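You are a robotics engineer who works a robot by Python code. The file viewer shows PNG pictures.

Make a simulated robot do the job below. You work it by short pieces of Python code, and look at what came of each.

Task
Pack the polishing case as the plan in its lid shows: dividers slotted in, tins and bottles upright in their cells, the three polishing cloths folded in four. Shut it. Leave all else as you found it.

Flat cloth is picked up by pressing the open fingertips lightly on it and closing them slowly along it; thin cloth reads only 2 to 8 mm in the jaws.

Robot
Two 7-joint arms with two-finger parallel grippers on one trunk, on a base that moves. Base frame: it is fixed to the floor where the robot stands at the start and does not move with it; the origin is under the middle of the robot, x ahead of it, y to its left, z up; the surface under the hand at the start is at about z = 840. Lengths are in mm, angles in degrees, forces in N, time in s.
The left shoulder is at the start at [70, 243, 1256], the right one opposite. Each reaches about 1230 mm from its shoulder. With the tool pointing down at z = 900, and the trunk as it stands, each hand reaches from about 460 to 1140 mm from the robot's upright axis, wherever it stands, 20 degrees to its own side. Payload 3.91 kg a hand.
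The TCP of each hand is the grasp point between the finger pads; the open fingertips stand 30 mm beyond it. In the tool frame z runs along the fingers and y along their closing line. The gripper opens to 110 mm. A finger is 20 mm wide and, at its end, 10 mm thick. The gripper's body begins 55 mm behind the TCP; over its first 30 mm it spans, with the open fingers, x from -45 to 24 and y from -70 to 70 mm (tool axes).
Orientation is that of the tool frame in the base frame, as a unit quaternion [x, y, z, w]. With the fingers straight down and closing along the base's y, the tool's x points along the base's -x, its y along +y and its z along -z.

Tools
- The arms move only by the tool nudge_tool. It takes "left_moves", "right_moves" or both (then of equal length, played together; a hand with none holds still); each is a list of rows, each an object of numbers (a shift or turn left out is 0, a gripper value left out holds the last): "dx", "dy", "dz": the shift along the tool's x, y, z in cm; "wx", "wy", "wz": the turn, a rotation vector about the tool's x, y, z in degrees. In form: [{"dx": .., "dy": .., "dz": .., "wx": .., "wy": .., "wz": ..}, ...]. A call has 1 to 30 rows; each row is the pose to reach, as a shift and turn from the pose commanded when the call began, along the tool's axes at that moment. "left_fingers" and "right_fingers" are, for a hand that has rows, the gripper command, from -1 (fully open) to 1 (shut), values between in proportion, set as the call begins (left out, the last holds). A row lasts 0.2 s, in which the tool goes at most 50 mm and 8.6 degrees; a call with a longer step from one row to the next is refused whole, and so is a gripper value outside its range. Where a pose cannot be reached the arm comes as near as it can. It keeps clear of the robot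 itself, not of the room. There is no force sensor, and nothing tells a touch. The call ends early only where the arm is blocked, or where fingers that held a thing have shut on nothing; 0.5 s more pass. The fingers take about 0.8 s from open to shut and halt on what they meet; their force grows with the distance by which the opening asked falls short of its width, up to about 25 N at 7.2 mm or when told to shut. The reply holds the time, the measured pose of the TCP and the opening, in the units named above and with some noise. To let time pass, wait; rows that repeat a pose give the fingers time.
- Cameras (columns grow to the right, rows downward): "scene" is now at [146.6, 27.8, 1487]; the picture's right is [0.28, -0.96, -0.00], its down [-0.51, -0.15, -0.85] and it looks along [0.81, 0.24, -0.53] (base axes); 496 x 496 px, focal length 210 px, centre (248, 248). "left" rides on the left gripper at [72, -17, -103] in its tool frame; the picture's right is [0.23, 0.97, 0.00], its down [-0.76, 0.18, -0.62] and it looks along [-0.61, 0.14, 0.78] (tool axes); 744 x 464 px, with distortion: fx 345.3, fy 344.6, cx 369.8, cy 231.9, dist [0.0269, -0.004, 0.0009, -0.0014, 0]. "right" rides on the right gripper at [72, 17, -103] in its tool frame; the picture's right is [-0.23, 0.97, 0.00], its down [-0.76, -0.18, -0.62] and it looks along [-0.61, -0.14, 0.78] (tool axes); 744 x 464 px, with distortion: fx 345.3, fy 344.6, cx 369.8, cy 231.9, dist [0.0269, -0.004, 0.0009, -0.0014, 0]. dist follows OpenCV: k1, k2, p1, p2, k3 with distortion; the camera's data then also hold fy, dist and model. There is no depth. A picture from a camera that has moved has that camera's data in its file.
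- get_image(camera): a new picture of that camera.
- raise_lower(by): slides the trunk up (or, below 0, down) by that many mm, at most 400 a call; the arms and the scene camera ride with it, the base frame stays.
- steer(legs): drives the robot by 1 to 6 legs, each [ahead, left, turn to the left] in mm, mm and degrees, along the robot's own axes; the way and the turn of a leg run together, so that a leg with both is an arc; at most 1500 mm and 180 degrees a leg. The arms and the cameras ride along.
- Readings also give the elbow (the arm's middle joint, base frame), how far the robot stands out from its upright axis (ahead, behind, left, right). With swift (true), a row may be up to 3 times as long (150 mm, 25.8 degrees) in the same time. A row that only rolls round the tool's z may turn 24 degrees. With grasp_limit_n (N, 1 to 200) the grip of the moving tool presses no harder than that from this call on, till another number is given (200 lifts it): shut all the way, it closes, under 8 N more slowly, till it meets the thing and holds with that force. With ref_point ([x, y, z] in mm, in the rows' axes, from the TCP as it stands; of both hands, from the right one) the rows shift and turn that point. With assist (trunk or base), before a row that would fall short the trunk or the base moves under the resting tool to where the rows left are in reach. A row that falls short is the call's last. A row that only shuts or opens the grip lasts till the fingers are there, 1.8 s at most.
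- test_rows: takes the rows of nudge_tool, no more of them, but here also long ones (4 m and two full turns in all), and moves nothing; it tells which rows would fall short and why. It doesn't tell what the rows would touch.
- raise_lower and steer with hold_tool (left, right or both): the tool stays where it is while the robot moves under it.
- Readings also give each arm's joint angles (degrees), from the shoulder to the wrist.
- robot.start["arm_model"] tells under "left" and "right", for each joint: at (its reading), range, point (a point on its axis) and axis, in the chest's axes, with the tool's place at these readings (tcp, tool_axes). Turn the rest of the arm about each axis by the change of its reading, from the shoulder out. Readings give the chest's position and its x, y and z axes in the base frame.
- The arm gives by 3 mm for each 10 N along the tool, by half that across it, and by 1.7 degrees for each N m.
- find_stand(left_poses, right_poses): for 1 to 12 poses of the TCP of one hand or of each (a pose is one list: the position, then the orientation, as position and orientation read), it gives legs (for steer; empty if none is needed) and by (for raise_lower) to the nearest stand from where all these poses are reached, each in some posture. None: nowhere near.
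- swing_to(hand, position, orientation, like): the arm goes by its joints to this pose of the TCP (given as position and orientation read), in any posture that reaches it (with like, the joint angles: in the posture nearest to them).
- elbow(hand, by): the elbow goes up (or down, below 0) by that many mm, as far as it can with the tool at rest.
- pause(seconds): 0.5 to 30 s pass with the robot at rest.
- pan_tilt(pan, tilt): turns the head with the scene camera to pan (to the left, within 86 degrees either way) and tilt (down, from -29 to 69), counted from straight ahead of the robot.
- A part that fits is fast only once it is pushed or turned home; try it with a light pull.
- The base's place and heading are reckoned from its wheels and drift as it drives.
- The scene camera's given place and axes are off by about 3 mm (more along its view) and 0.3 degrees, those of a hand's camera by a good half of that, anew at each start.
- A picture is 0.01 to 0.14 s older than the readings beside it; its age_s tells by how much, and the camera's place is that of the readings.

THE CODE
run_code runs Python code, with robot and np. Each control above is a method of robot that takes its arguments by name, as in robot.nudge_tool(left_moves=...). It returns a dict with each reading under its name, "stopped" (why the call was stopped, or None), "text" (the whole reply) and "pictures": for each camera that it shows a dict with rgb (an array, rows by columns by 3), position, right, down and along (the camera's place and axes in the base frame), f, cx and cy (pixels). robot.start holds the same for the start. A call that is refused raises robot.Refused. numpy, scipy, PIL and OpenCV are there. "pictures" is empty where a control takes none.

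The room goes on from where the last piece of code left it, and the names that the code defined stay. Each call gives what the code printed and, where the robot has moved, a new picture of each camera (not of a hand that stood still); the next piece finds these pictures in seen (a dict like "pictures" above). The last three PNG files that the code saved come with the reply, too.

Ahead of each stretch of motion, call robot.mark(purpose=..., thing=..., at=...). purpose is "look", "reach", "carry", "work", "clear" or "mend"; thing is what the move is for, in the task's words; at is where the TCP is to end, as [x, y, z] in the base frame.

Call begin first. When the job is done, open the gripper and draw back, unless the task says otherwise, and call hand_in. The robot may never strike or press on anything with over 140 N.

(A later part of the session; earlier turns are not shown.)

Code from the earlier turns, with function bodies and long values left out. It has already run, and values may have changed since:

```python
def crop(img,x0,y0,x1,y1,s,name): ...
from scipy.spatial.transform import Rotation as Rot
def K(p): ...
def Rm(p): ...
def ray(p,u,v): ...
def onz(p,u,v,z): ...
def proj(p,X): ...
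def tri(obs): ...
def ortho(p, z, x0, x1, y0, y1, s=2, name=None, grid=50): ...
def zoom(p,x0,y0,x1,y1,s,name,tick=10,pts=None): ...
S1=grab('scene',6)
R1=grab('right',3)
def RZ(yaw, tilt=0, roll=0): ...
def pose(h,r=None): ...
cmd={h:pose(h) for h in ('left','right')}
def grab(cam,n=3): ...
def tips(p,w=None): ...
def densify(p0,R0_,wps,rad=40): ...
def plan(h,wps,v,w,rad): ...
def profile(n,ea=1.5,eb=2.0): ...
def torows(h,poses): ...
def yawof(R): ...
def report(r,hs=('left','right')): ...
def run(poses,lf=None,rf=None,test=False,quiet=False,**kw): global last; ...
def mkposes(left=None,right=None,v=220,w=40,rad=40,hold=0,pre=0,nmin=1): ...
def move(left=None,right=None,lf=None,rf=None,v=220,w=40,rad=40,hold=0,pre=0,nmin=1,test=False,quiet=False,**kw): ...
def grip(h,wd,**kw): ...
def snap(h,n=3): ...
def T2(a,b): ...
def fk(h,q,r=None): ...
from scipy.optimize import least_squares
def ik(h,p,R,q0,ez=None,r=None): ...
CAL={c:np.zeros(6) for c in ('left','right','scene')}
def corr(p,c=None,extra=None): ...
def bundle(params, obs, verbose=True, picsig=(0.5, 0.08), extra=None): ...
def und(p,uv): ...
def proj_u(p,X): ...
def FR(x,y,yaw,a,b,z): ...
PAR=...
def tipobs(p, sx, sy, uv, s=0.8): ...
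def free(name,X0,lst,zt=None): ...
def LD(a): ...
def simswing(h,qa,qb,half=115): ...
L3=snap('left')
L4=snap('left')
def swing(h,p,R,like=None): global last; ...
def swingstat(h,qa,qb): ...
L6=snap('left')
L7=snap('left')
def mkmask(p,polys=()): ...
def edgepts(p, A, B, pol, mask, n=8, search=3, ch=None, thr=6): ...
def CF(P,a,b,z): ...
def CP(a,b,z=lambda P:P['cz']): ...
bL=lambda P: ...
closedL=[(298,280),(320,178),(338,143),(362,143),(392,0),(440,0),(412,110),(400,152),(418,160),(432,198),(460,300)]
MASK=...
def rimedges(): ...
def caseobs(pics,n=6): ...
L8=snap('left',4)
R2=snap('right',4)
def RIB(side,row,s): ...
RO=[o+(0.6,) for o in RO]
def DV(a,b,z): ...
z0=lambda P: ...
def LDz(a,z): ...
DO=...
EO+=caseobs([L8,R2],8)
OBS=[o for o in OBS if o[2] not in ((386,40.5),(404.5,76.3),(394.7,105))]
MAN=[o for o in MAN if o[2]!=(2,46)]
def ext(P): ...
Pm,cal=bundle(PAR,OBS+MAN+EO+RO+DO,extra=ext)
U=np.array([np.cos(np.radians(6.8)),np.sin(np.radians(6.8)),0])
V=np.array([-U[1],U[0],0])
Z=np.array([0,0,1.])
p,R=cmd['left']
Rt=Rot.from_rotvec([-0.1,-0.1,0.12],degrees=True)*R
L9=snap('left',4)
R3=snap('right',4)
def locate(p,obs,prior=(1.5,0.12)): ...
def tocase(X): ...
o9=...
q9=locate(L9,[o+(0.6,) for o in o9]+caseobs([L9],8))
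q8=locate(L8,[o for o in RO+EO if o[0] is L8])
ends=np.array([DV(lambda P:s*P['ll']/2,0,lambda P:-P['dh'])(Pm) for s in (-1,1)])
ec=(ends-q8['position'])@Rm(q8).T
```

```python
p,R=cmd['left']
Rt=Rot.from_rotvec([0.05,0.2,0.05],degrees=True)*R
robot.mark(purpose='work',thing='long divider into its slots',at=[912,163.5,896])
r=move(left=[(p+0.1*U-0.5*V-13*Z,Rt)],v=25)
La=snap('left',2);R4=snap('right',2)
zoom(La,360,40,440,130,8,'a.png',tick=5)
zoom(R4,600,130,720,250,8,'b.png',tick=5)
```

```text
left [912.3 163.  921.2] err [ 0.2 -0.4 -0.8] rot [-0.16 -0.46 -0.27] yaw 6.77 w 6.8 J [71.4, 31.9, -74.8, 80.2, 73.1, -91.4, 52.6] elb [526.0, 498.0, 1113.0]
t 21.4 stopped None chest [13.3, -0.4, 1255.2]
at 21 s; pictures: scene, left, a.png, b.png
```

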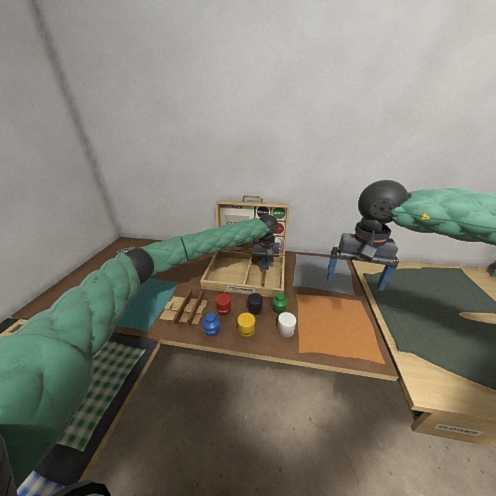

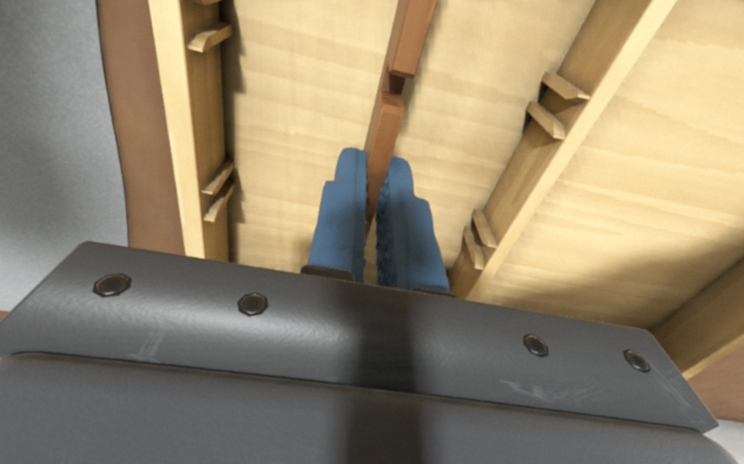

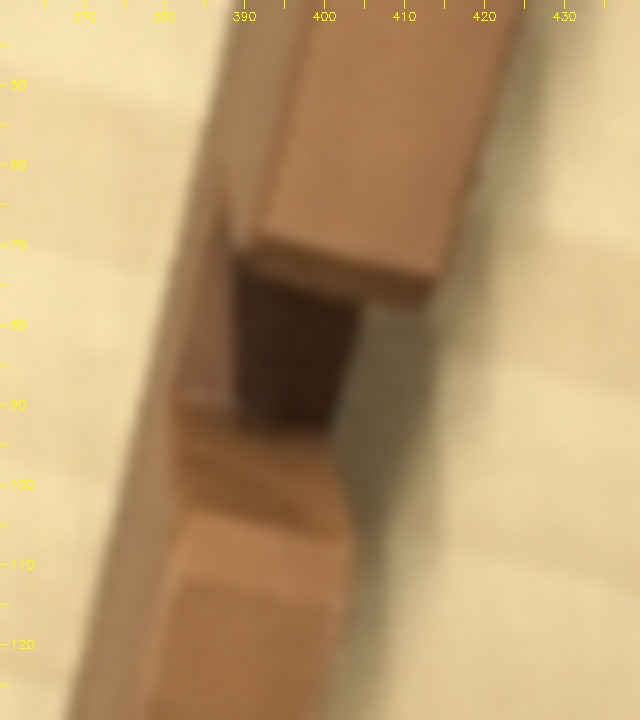

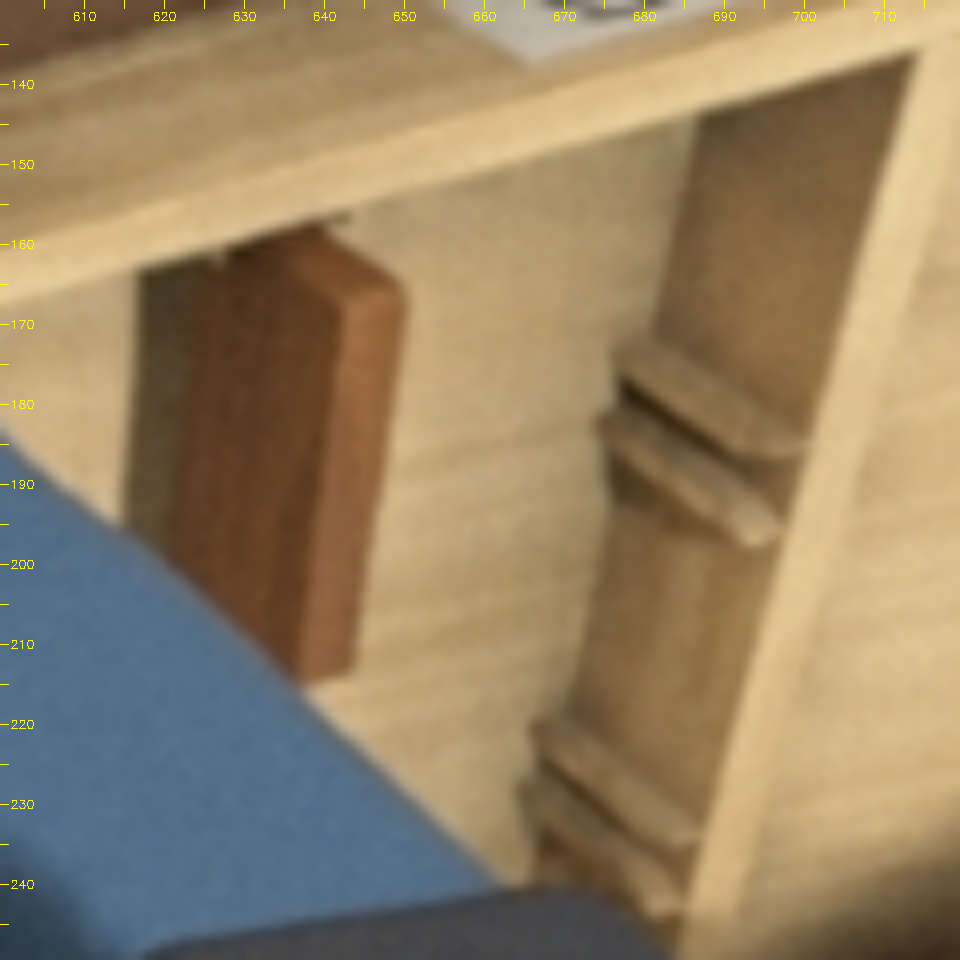

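```python
p,R=cmd['left']
r=move(left=[(np.array([p[0],p[1]+0.2,894.0]),R)],v=40)
Lb=snap('left',2);R5=snap('right',2)
zoom(Lb,360,40,440,130,8,'a.png',tick=5)
zoom(R5,600,130,720,250,8,'b.png',tick=5,pts=None)
```

```text
left [912.1 163.  897.8] err [-0.  -0.6  3.8] rot [-0.3  -0.01 -0.39] yaw 6.65 w 6.8 J [70.7, 31.6, -76.1, 79.0, 73.2, -89.7, 52.1] elb [526.0, 495.0, 1106.0]
t 22.7 stopped None chest [12.3, -0.7, 1255.1]
at 23 s; pictures: scene, left, a.png, b.png
```

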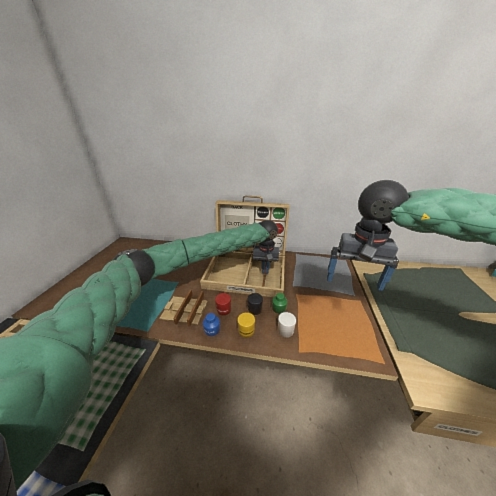

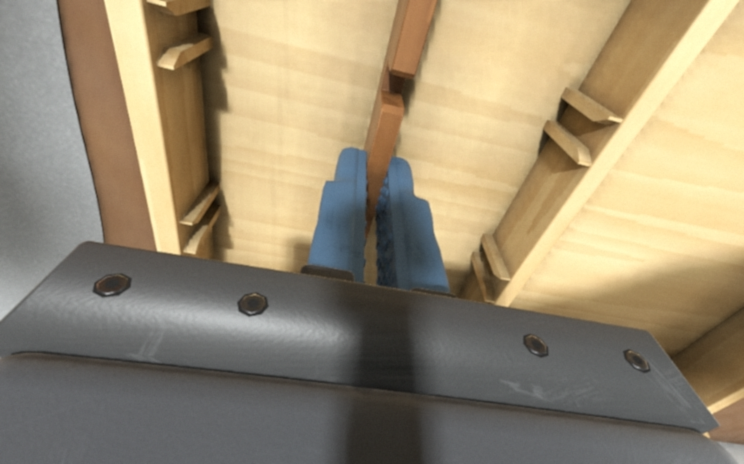

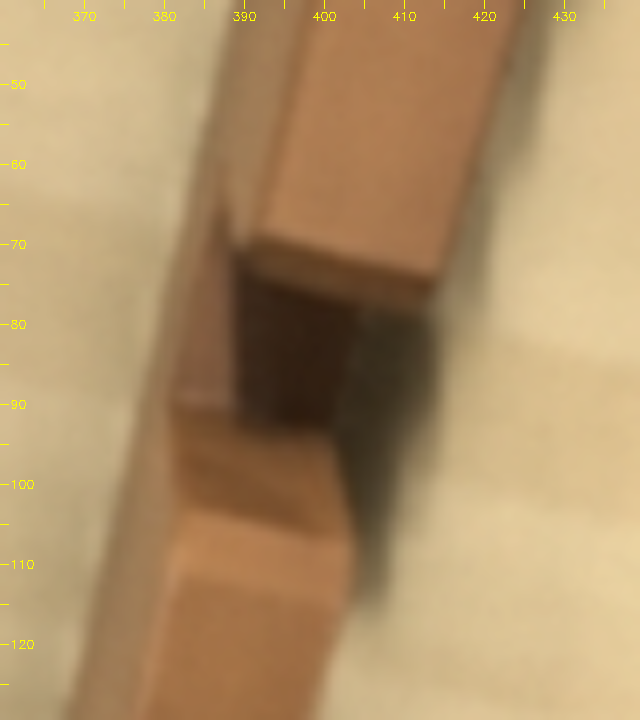

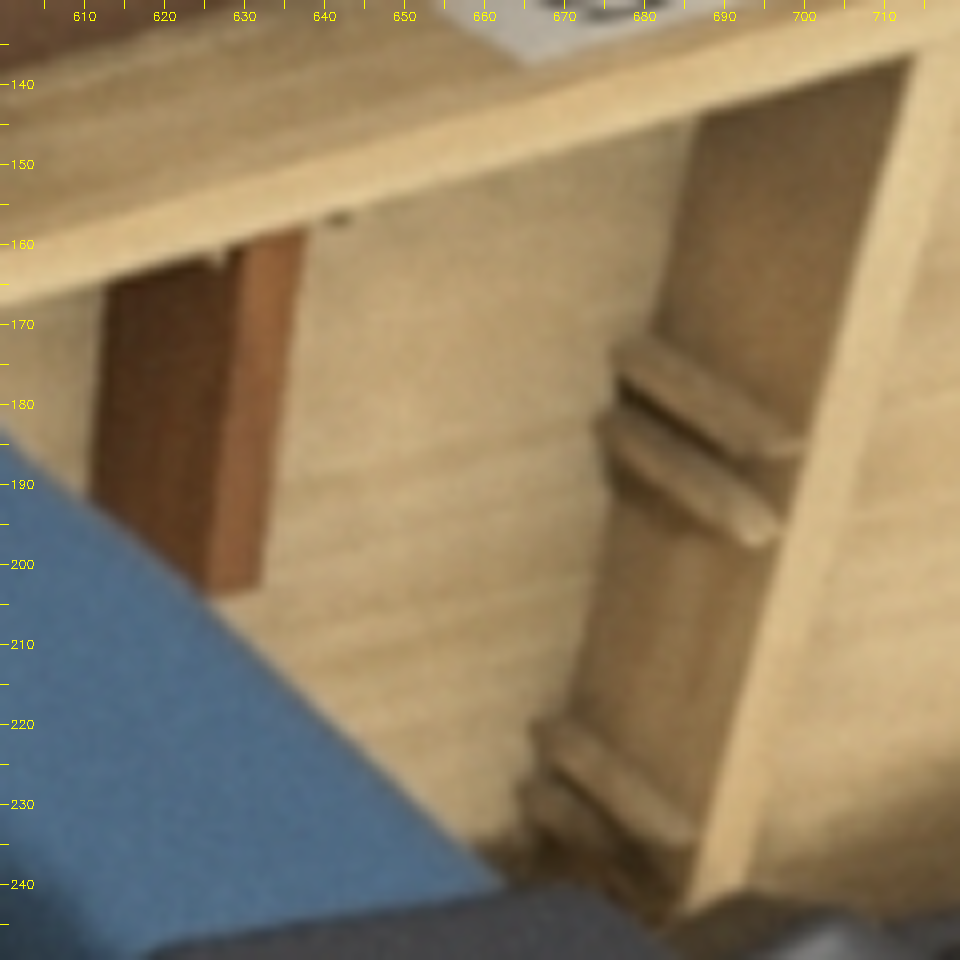

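```python
def onb(p,u,v,b):
    o=tocase(p['position']);d=tocase(p['position']+ray(p,u,v))-o
    return (o+d*(b-o[1])/d[1]).round(1)
qR=locate(R2,[o for o in EO if o[0] is R2])
for uv in ((612.6,165),(610.7,190)): print('div bottom',onb(qR,*uv,-4))
for uv in ((629.7,161),(625.5,203)): print('div top',onb(qR,*uv,-4))
for uv in ((686.5,145),(681.5,168),(675.5,195),(671,217)): print('floor',onb(qR,*uv,Pm['hw']))
for uv in ((713,139),(695,205)): print('rim',onb(qR,*uv,Pm['hw']))
for uv in ((545,46),(500,137),(477,186)): print('floor L8',onb(q8,*uv,Pm['hw']))
for uv in ((234,60),(235,130)): print('floor L8r',onb(q8,*uv,-Pm['hw']))
```

```text
loc [ 0.04 -0.16 -0.05 -0.    0.01 -0.02] rms 0.16
div bottom [-88.5  -4.  848.4]
div bottom [-49.6  -4.  848.9]
div top [-111.7   -4.   880.9]
div top [-51.   -4.  882.3]
floor [-88.   76.4 849.1]
floor [-55.2  76.4 849.3]
floor [-12.5  76.4 849.4]
floor [ 25.7  76.4 849.9]
rim [-111.4   76.4  882.6]
rim [-18.9  76.4 882.4]
floor L8 [-55.5  76.4 847.5]
floor L8 [ -6.3  76.4 847.1]
floor L8 [ 27.3  76.4 848.3]
floor L8r [-13.7 -76.4 847.1]
floor L8r [ 24.3 -76.4 847.7]
at 23 s; pictures: none, as the robot has not moved
```

```python
robot.mark(purpose='clear',thing='long divider',at=[905,170,980])
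p,R=cmd['left']
r=run({'left':[(p+[0,0,2.5],R)]*2},lf=36,quiet=True)
gb=FR(Pm['bx'],Pm['by'],6.8,-24,0,0)
robot.mark(purpose='reach',thing='short divider',at=[gb[0],gb[1],894])
cmd['left']=(cmd['left'][0],Rot.from_rotvec([-0.15,-0.2,-0.25],degrees=True)*cmd['left'][1])
r=move(left=[([912,163.5,985],None),([gb[0]+10,gb[1]-5,1010],RZ(6.8),70),([gb[0],gb[1],950],None)],v=230)
Lc=snap('left',3);R6=snap('right',2)
pts=[FR(Pm[k+'x'],Pm[k+'y'],6.8,a,b,Pm['lz']) for k in 'ab' for a in (-75,0,75) for b in (-4,4)]
zoom(corr(Lc),250,0,600,300,3.5,'a.png',pts=pts)
for uv in ((216.5,202.3),(217,248)): print(onb(corr(S1),*uv,bL(Pm)+10))
for uv in ((289.5,205.5),(285,254)): print(onb(corr(S1),*uv,-Pm['hw']-10))
```

```text
left [613.7 370.8 950. ] err [ 1.1 -0.4  0. ] rot [ 0.11  0.01 -0.15] yaw 6.65 w 36.0 J [63.0, 70.2, -72.3, 123.4, 77.7, -88.2, 58.7] elb [268.0, 739.0, 1168.0]
t 27.2 stopped None chest [10.5, 1.9, 1255.8]
[ 184.4  269.5 1124.7]
[128.  269.5 893.2]
[ 208.6  -86.4 1120.2]
[119.  -86.4 898.5]
at 27 s; pictures: scene, left, a.png
```

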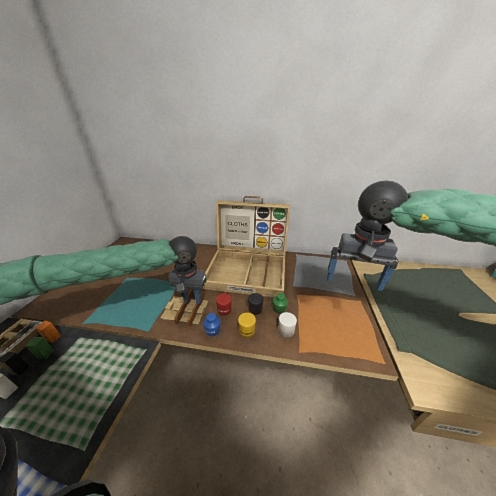

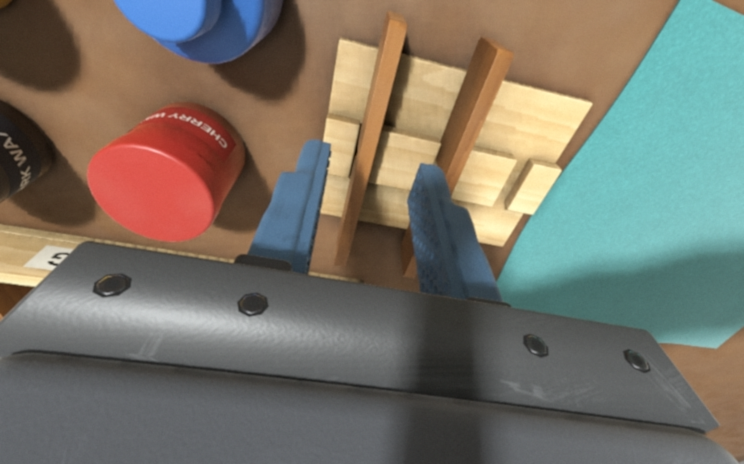

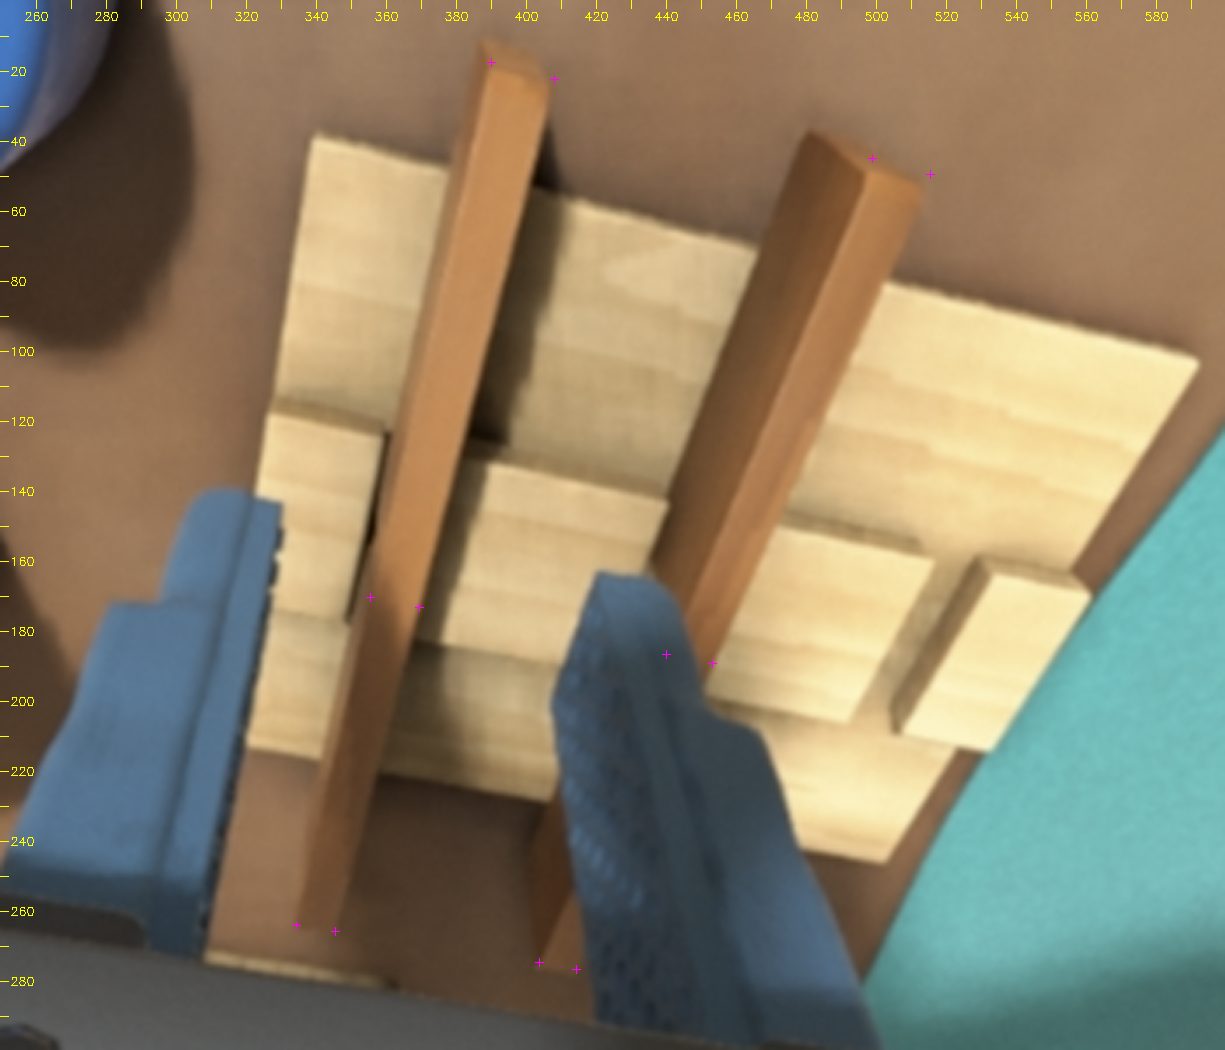

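```python
p,R=cmd['left']
r=move(left=[([612.2,370.9,894],R)],v=140)
Ld=snap('left',3)
r=grip('left',0)
Le=snap('left',3)
zoom(corr(Le),340,0,480,200,6,'a.png')
```

```text
left [613.  370.6 894.2] err [ 0.8 -0.3  0.2] rot [ 0.11  0.01 -0.15] yaw 6.65 w 36.0 J [59.0, 69.2, -73.9, 121.6, 73.5, -84.3, 58.4] elb [268.0, 735.0, 1149.0]
t 28.4 stopped None chest [10.4, 1.9, 1255.8]
left [613.3 370.3 894.5] err [ 1.1 -0.6  0.5] rot [-0.01  0.11 -0.15] yaw 6.65 w 6.8 J [59.0, 69.2, -73.9, 121.6, 73.6, -84.3, 58.4] elb [269.0, 735.0, 1149.0]
t 29.2 stopped None chest [10.4, 1.9, 1255.8]
at 29 s; pictures: scene, left, a.png
```

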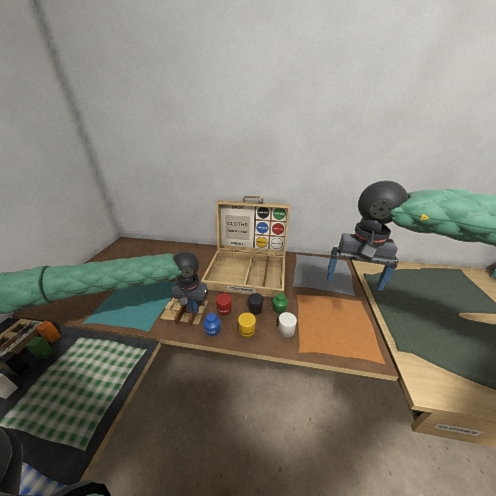

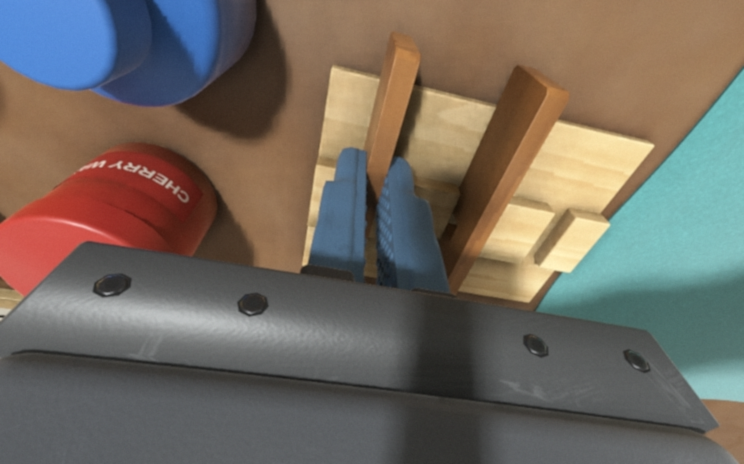

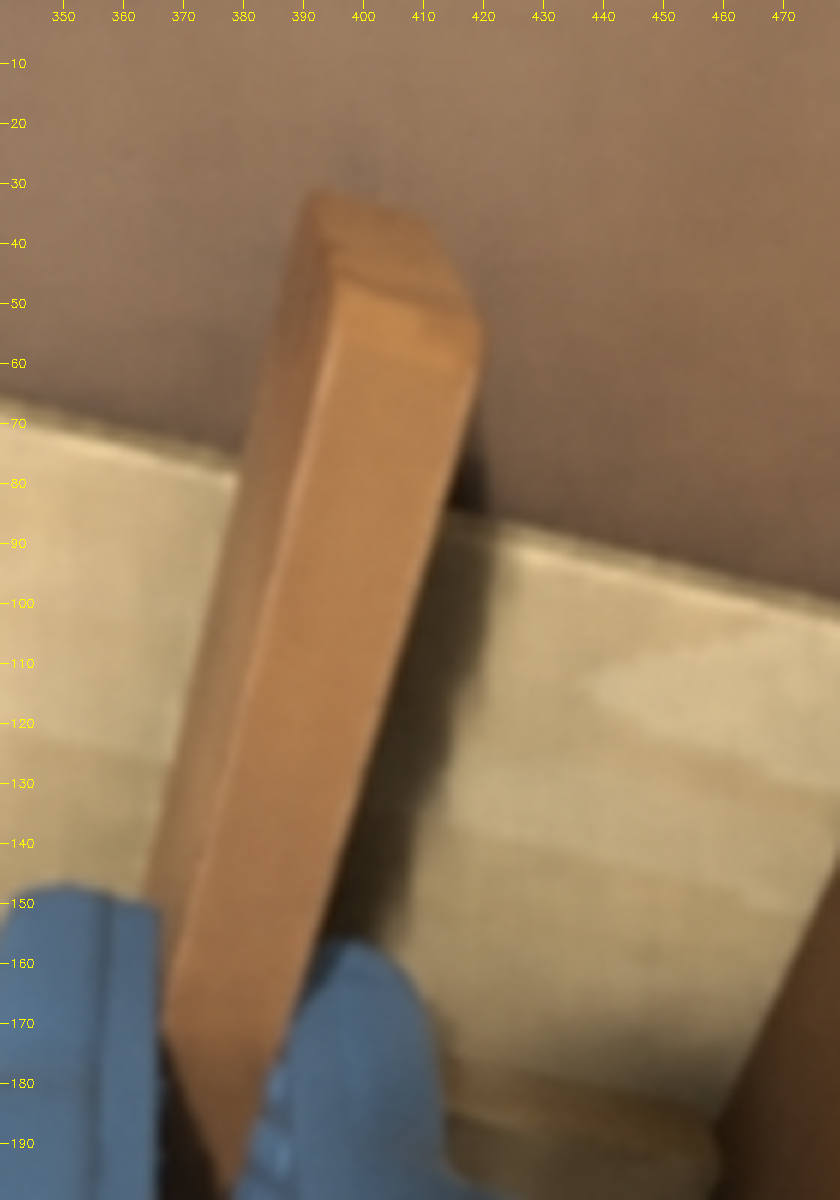

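```python
e=Le['R'].inv().apply(onz(corr(Le),407.5,49.3,876)-Le['tcp']);print('end in tool',e)
off=75-e[0];print(off)
tg=CF(Pm,40,off,0);print(tg)
robot.mark(purpose='carry',thing='short divider',at=[tg[0],tg[1],896])
cmd['left']=pose('left');p,R=cmd['left']
W=[(p+[0,0,50],None),(p+[30,-15,125],RZ(-5)),([tg[0]-25,tg[1]+10,1005],RZ(-83.2),60),([tg[0],tg[1],938],None)]
move(left=W,test=True)
r=move(left=W,v=230)
Lf=snap('left',4);R7=snap('right',4)
zoom(corr(Lf),250,0,560,200,4,'a.png')
zoom(R7,600,150,744,300,7,'b.png',tick=5,pts=None)
```

```text
end in tool [51.00887936  0.09323323 18.60192606]
23.99112064173527
[950.77888927 191.82186487   0.        ]
16 rows: every row is in reach
left [950.9 192.2 937.7] err [ 0.1  0.4 -0.3] rot [ 0.09 -0.08  0.01] yaw -83.19 w 6.8 J [75.1, 31.2, -77.5, 73.6, 75.9, -90.3, -42.4] elb [537.0, 492.0, 1140.0]
t 33.5 stopped None chest [13.6, -0.4, 1255.7]
at 34 s; pictures: scene, left, a.png, b.png
```

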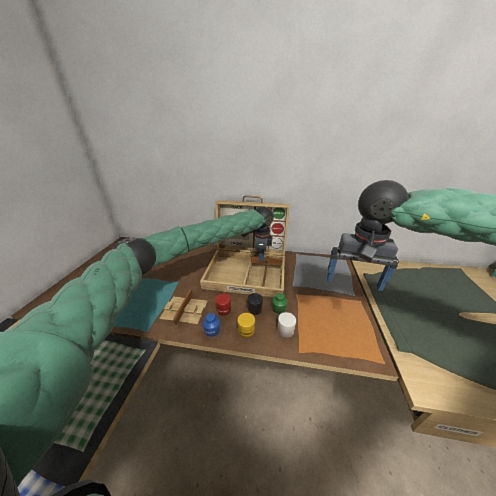

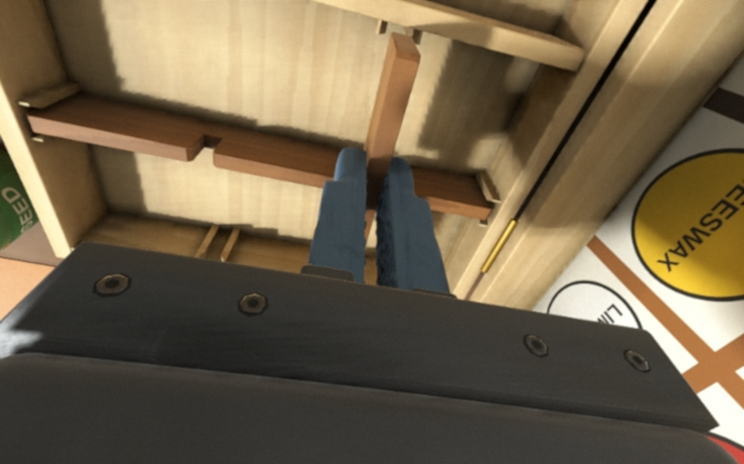

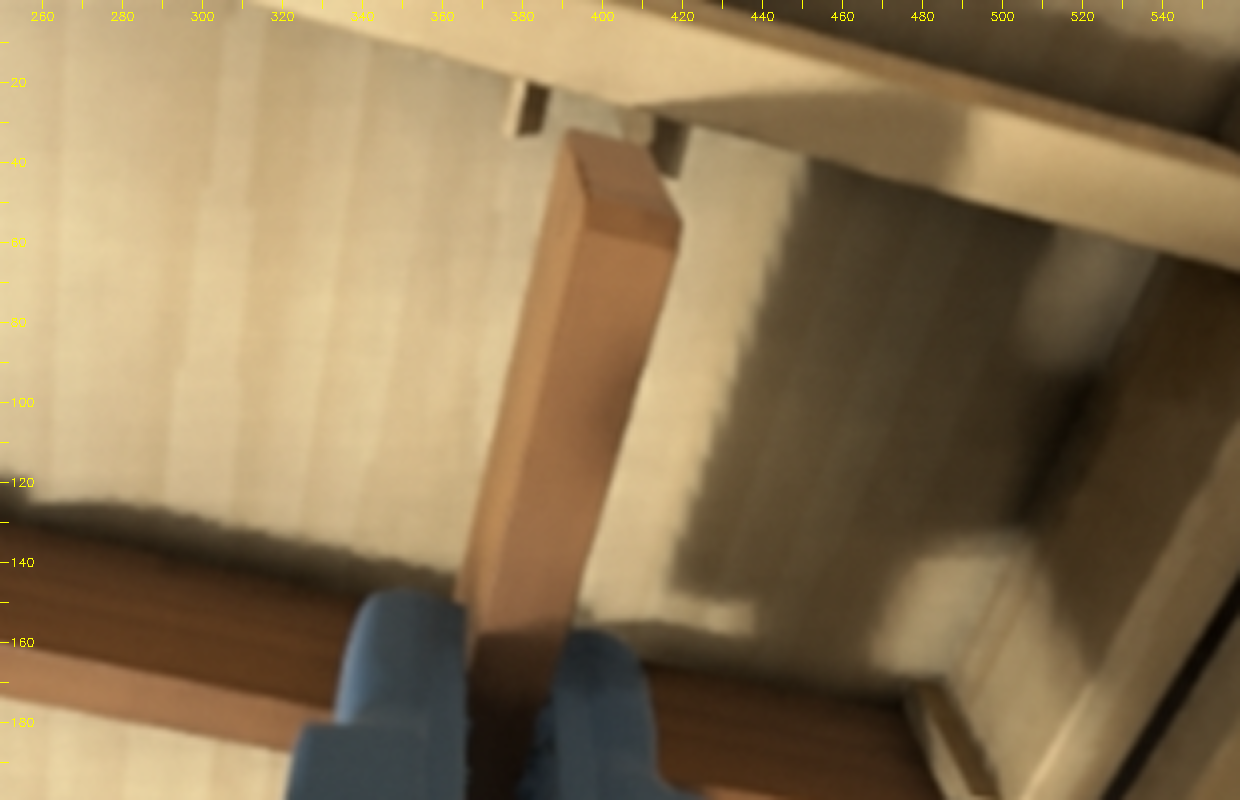

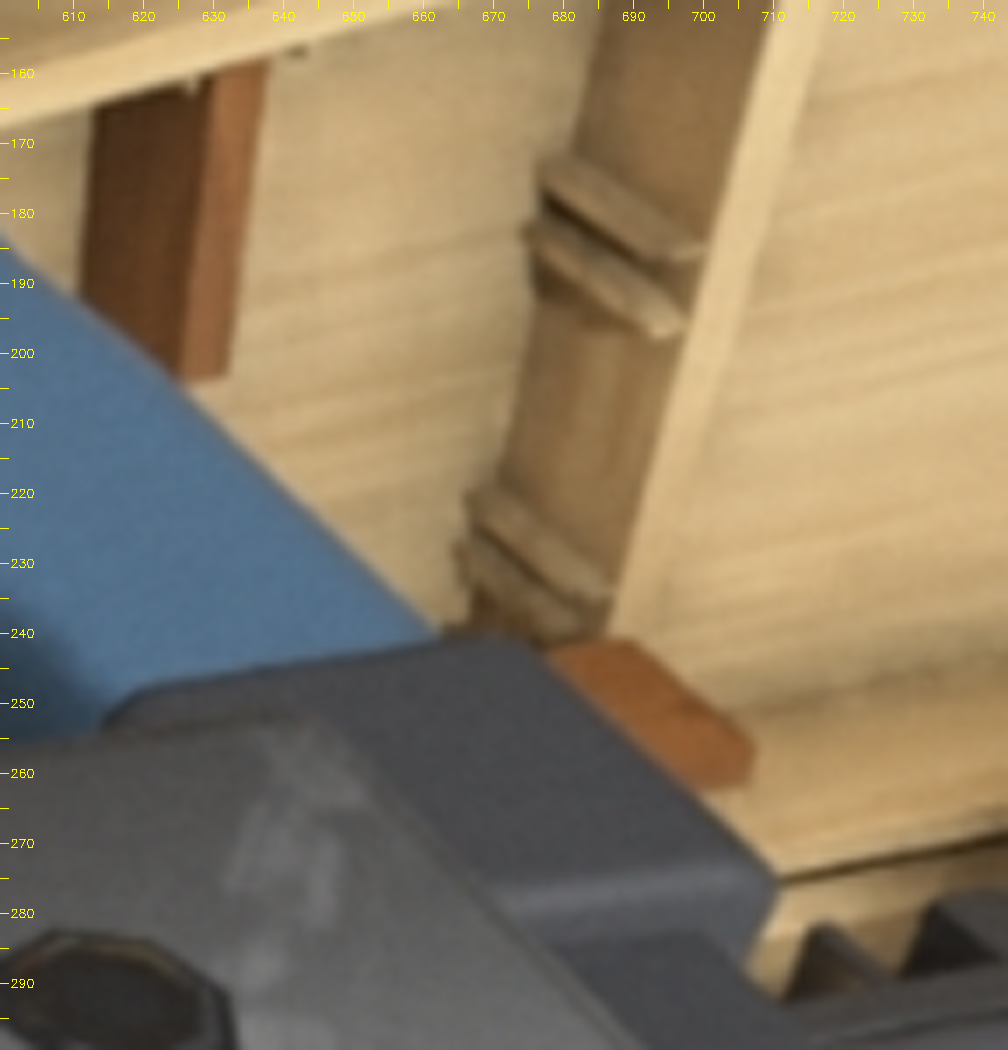

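```python
np.set_printoptions(suppress=True,linewidth=160)
def C(p,u,v,z): return tocase(onz(p,u,v,z)).round(1)
q=corr(Lf)
for uv in ((330,5.7),(420,30.7),(500,52.7)): print('midwall inner',C(q,*uv,Pm['cz']))
for uv in ((377.5,27),(419.8,38)): print('rib',C(q,*uv,Pm['rz']))
zt_=Lf['tcp'][2]-18.6
print('end',C(q,407.5,49.5,zt_),'bottom',C(q,399.5,33.5,zt_-28))
print('edge',C(q,419,62,zt_+2),C(q,393.5,152,zt_+2))
for uv in ((260,163),(330,176.3),(260,176),(320,186.7)): print('long top',C(q,*uv,880))
print('tcp',tocase(Lf['tcp']))
ortho(q,880,780,1060,70,260,4,'a.png',grid=0);
zoom(q,150,100,300,280,5,'b.png',pts=[CF(Pm,a,b,880) for a in (-47,-33) for b in(-4,4)]+[RIB(-1,-1,s)(Pm) for s in(-1,1)])
```

```text
midwall inner [ 11.8  77.1 883.3]
midwall inner [ 47.5  76.9 883.3]
midwall inner [ 81.7  76.7 883.3]
rib [ 31.   74.2 881.5]
rib [ 48.5  74.3 881.5]
end [ 39.7  75.4 919.1] bottom [ 39.1  75.3 891.1]
edge [ 44.   73.2 921.1] [ 44.3  42.  921.1]
long top [-12.9   2.4 880. ]
long top [ 22.8   2.9 880. ]
long top [-12.7  -5.2 880. ]
long top [ 18.6  -4.6 880. ]
tcp [ 40.16499237  24.35227366 937.7       ]
at 34 s; pictures: a.png, b.png
```

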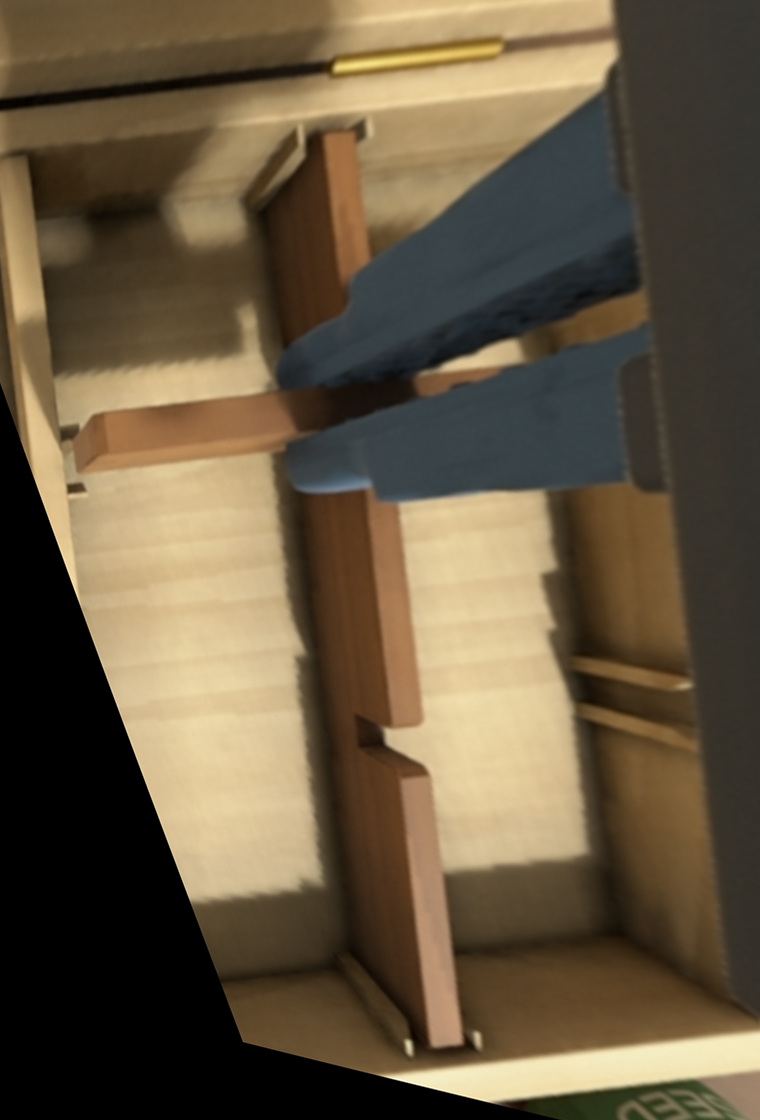

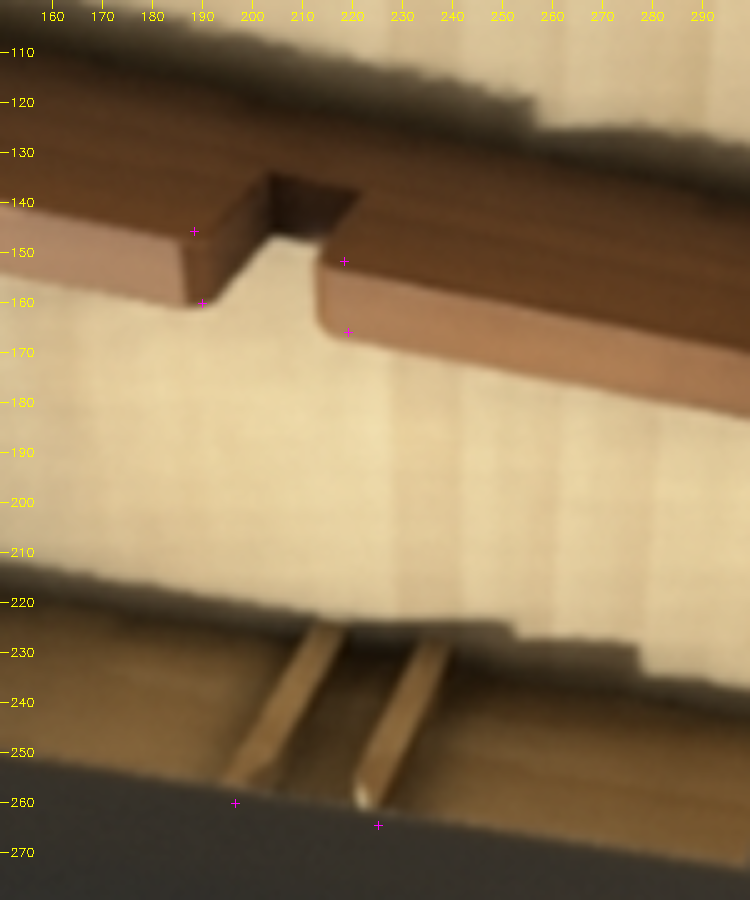

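```python
robot.mark(purpose='work',thing='short divider into its slots',at=[tg[0],tg[1],896])
p,R=cmd['left']
r=move(left=[(np.array([p[0]-0.3,p[1]-0.4,893.5]),R)],v=35)
Lg=snap('left',3)
zoom(corr(Lg),250,0,560,200,4,'a.png')
```

```text
left [950.1 192.  896.5] err [-0.4  0.6  3. ] rot [ 0.1  -0.24  0.01] yaw -83.19 w 6.8 J [73.5, 30.7, -79.1, 72.2, 75.2, -87.3, -42.8] elb [536.0, 487.0, 1125.0]
t 35.4 stopped None chest [12.3, -0.6, 1254.8]
at 35 s; pictures: scene, left, a.png
```

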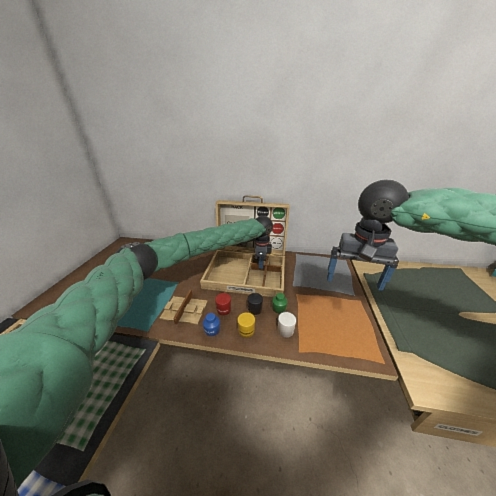

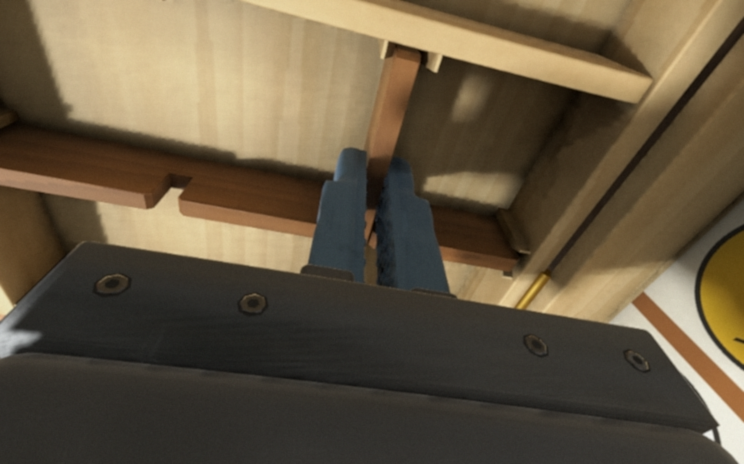

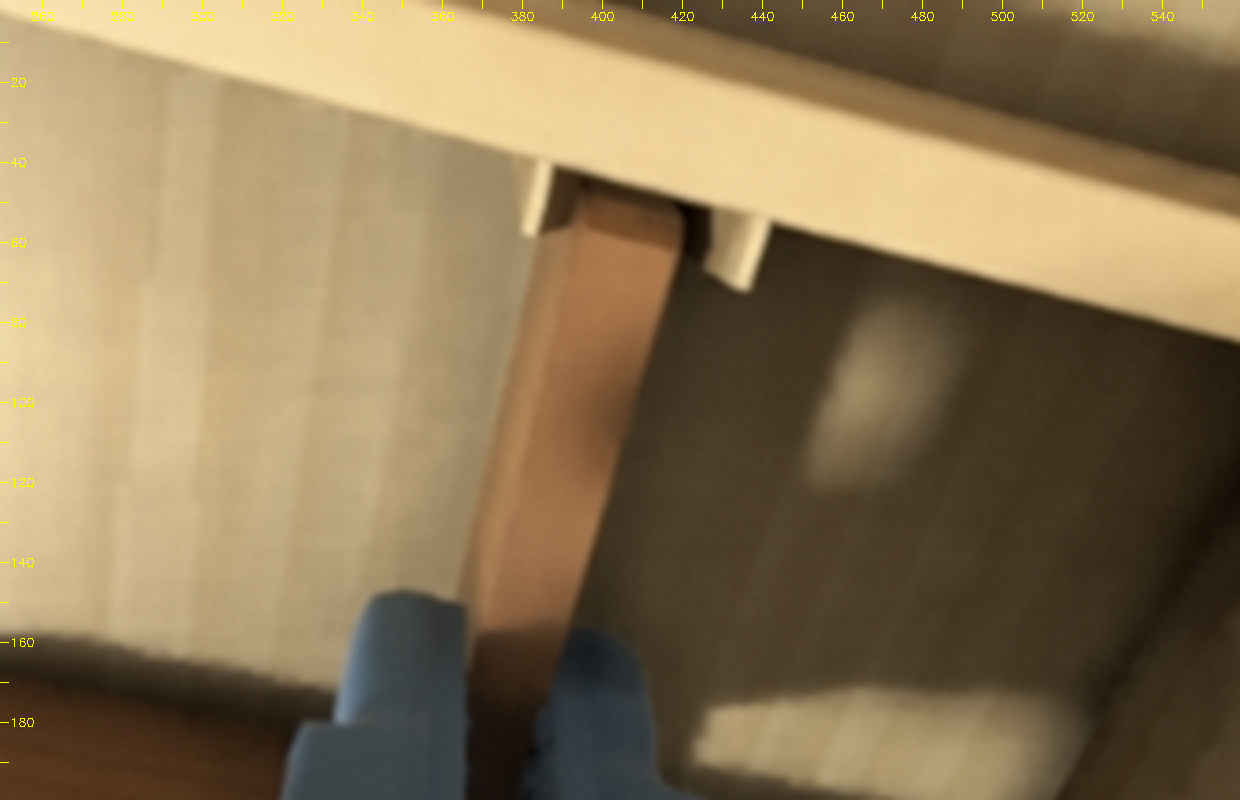

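```python
robot.mark(purpose='clear',thing='short divider',at=[945,195,980])
p,R=cmd['left']
r=run({'left':[(p+[0,0,2.5],R)]*2},lf=36,quiet=True)
ga=FR(Pm['ax'],Pm['ay'],6.8,-24,0,0)+[-0.5,0,0]
robot.mark(purpose='reach',thing='short divider',at=[ga[0],ga[1],894])
r=move(left=[([p[0],p[1],975],None),([p[0]-50,p[1]+35,1005],RZ(-72)),([ga[0]+5,ga[1]-4,990],RZ(6.8),50),([ga[0],ga[1],894],None)],v=220)
Lh=snap('left',2)
```

```text
left [605.  421.  893.5] err [-0.6  0.2 -0.5] rot [-0.24  0.1  -0.15] yaw 6.65 w 36.0 J [57.8, 74.0, -73.2, 120.7, 75.1, -81.8, 53.1] elb [231.0, 753.0, 1167.0]
t 41.3 stopped None chest [10.1, 2.2, 1254.7]
at 41 s; pictures: scene, left
```

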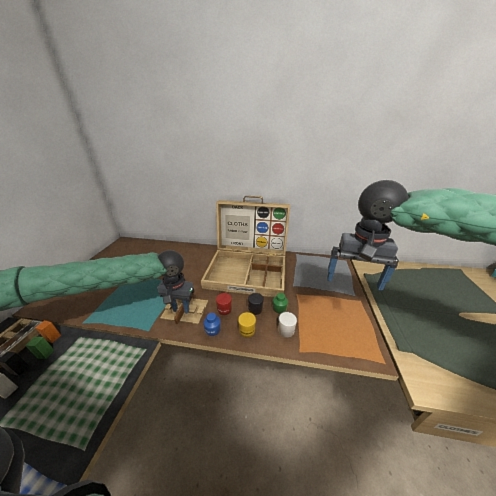

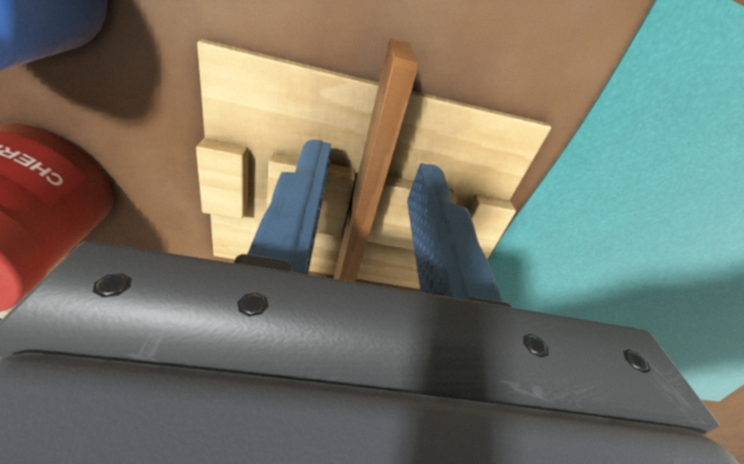

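```python
r=grip('left',0)
Li=snap('left',3)
zoom(corr(Li),370,20,440,90,10,'a.png',tick=5)
```

```text
left [605.8 420.6 893.9] err [ 0.2 -0.2 -0.1] rot [-0.36  0.21  0.31] yaw 7.11 w 6.8 J [57.8, 73.9, -73.1, 120.7, 75.2, -81.9, 53.5] elb [231.0, 752.0, 1167.0]
t 42.1 stopped None chest [10.1, 2.2, 1254.7]
at 42 s; pictures: scene, left, a.png
```

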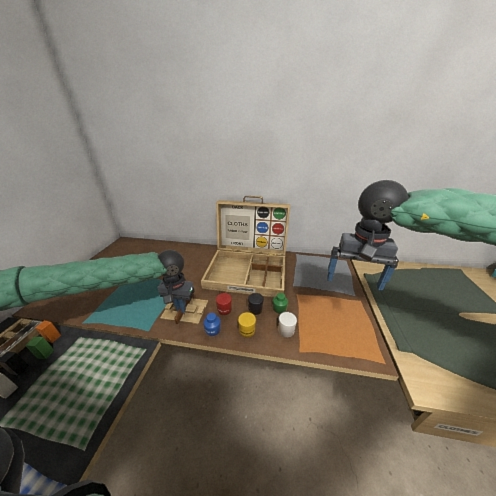

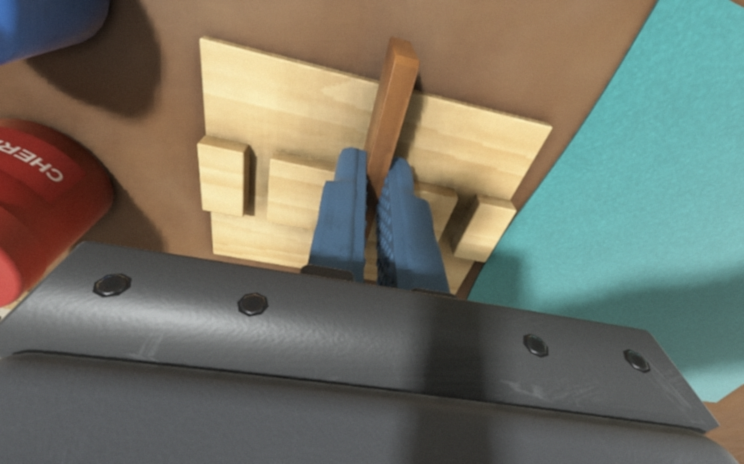

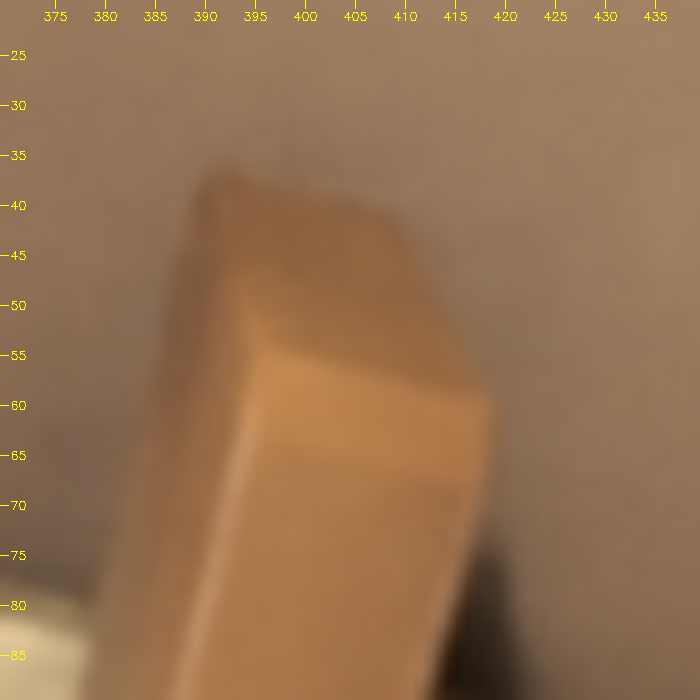

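```python
e=Li['R'].inv().apply(onz(corr(Li),406.3,56.8,876)-Li['tcp']);print('end in tool',e)
off=75-e[0];print(off)
tg=CF(Pm,-40.2,off,0);print(tg)
robot.mark(purpose='carry',thing='short divider',at=[tg[0],tg[1],896])
p,R=cmd['left']
W=[(p+[0,0,50],None),(p+[25,-15,120],RZ(-7)),([tg[0]-15,tg[1]+10,1000],RZ(-83.2),60),([tg[0],tg[1],937],None)]
r=move(left=W,v=230)
Lj=snap('left',4)
zoom(corr(Lj),300,0,500,120,6,'a.png',pts=[RIB(1,-1,s)(Pm) for s in(-1,1)]+[CF(Pm,a,76.9,Pm['cz']) for a in (-60,-40,-20)])
```

```text
end in tool [48.98948592  0.20404    18.11311949]
26.010514080972293
[870.90314059 184.33970457   0.        ]
left [870.5 184.6 936.8] err [-0.4  0.3 -0.2] rot [ 0.07  0.25 -0.15] yaw -83.35 w 6.8 J [72.7, 37.0, -76.9, 88.0, 75.9, -91.8, -34.1] elb [506.0, 539.0, 1129.0]
t 46.3 stopped None chest [13.2, -0.1, 1254.8]
at 46 s; pictures: scene, left, a.png
```

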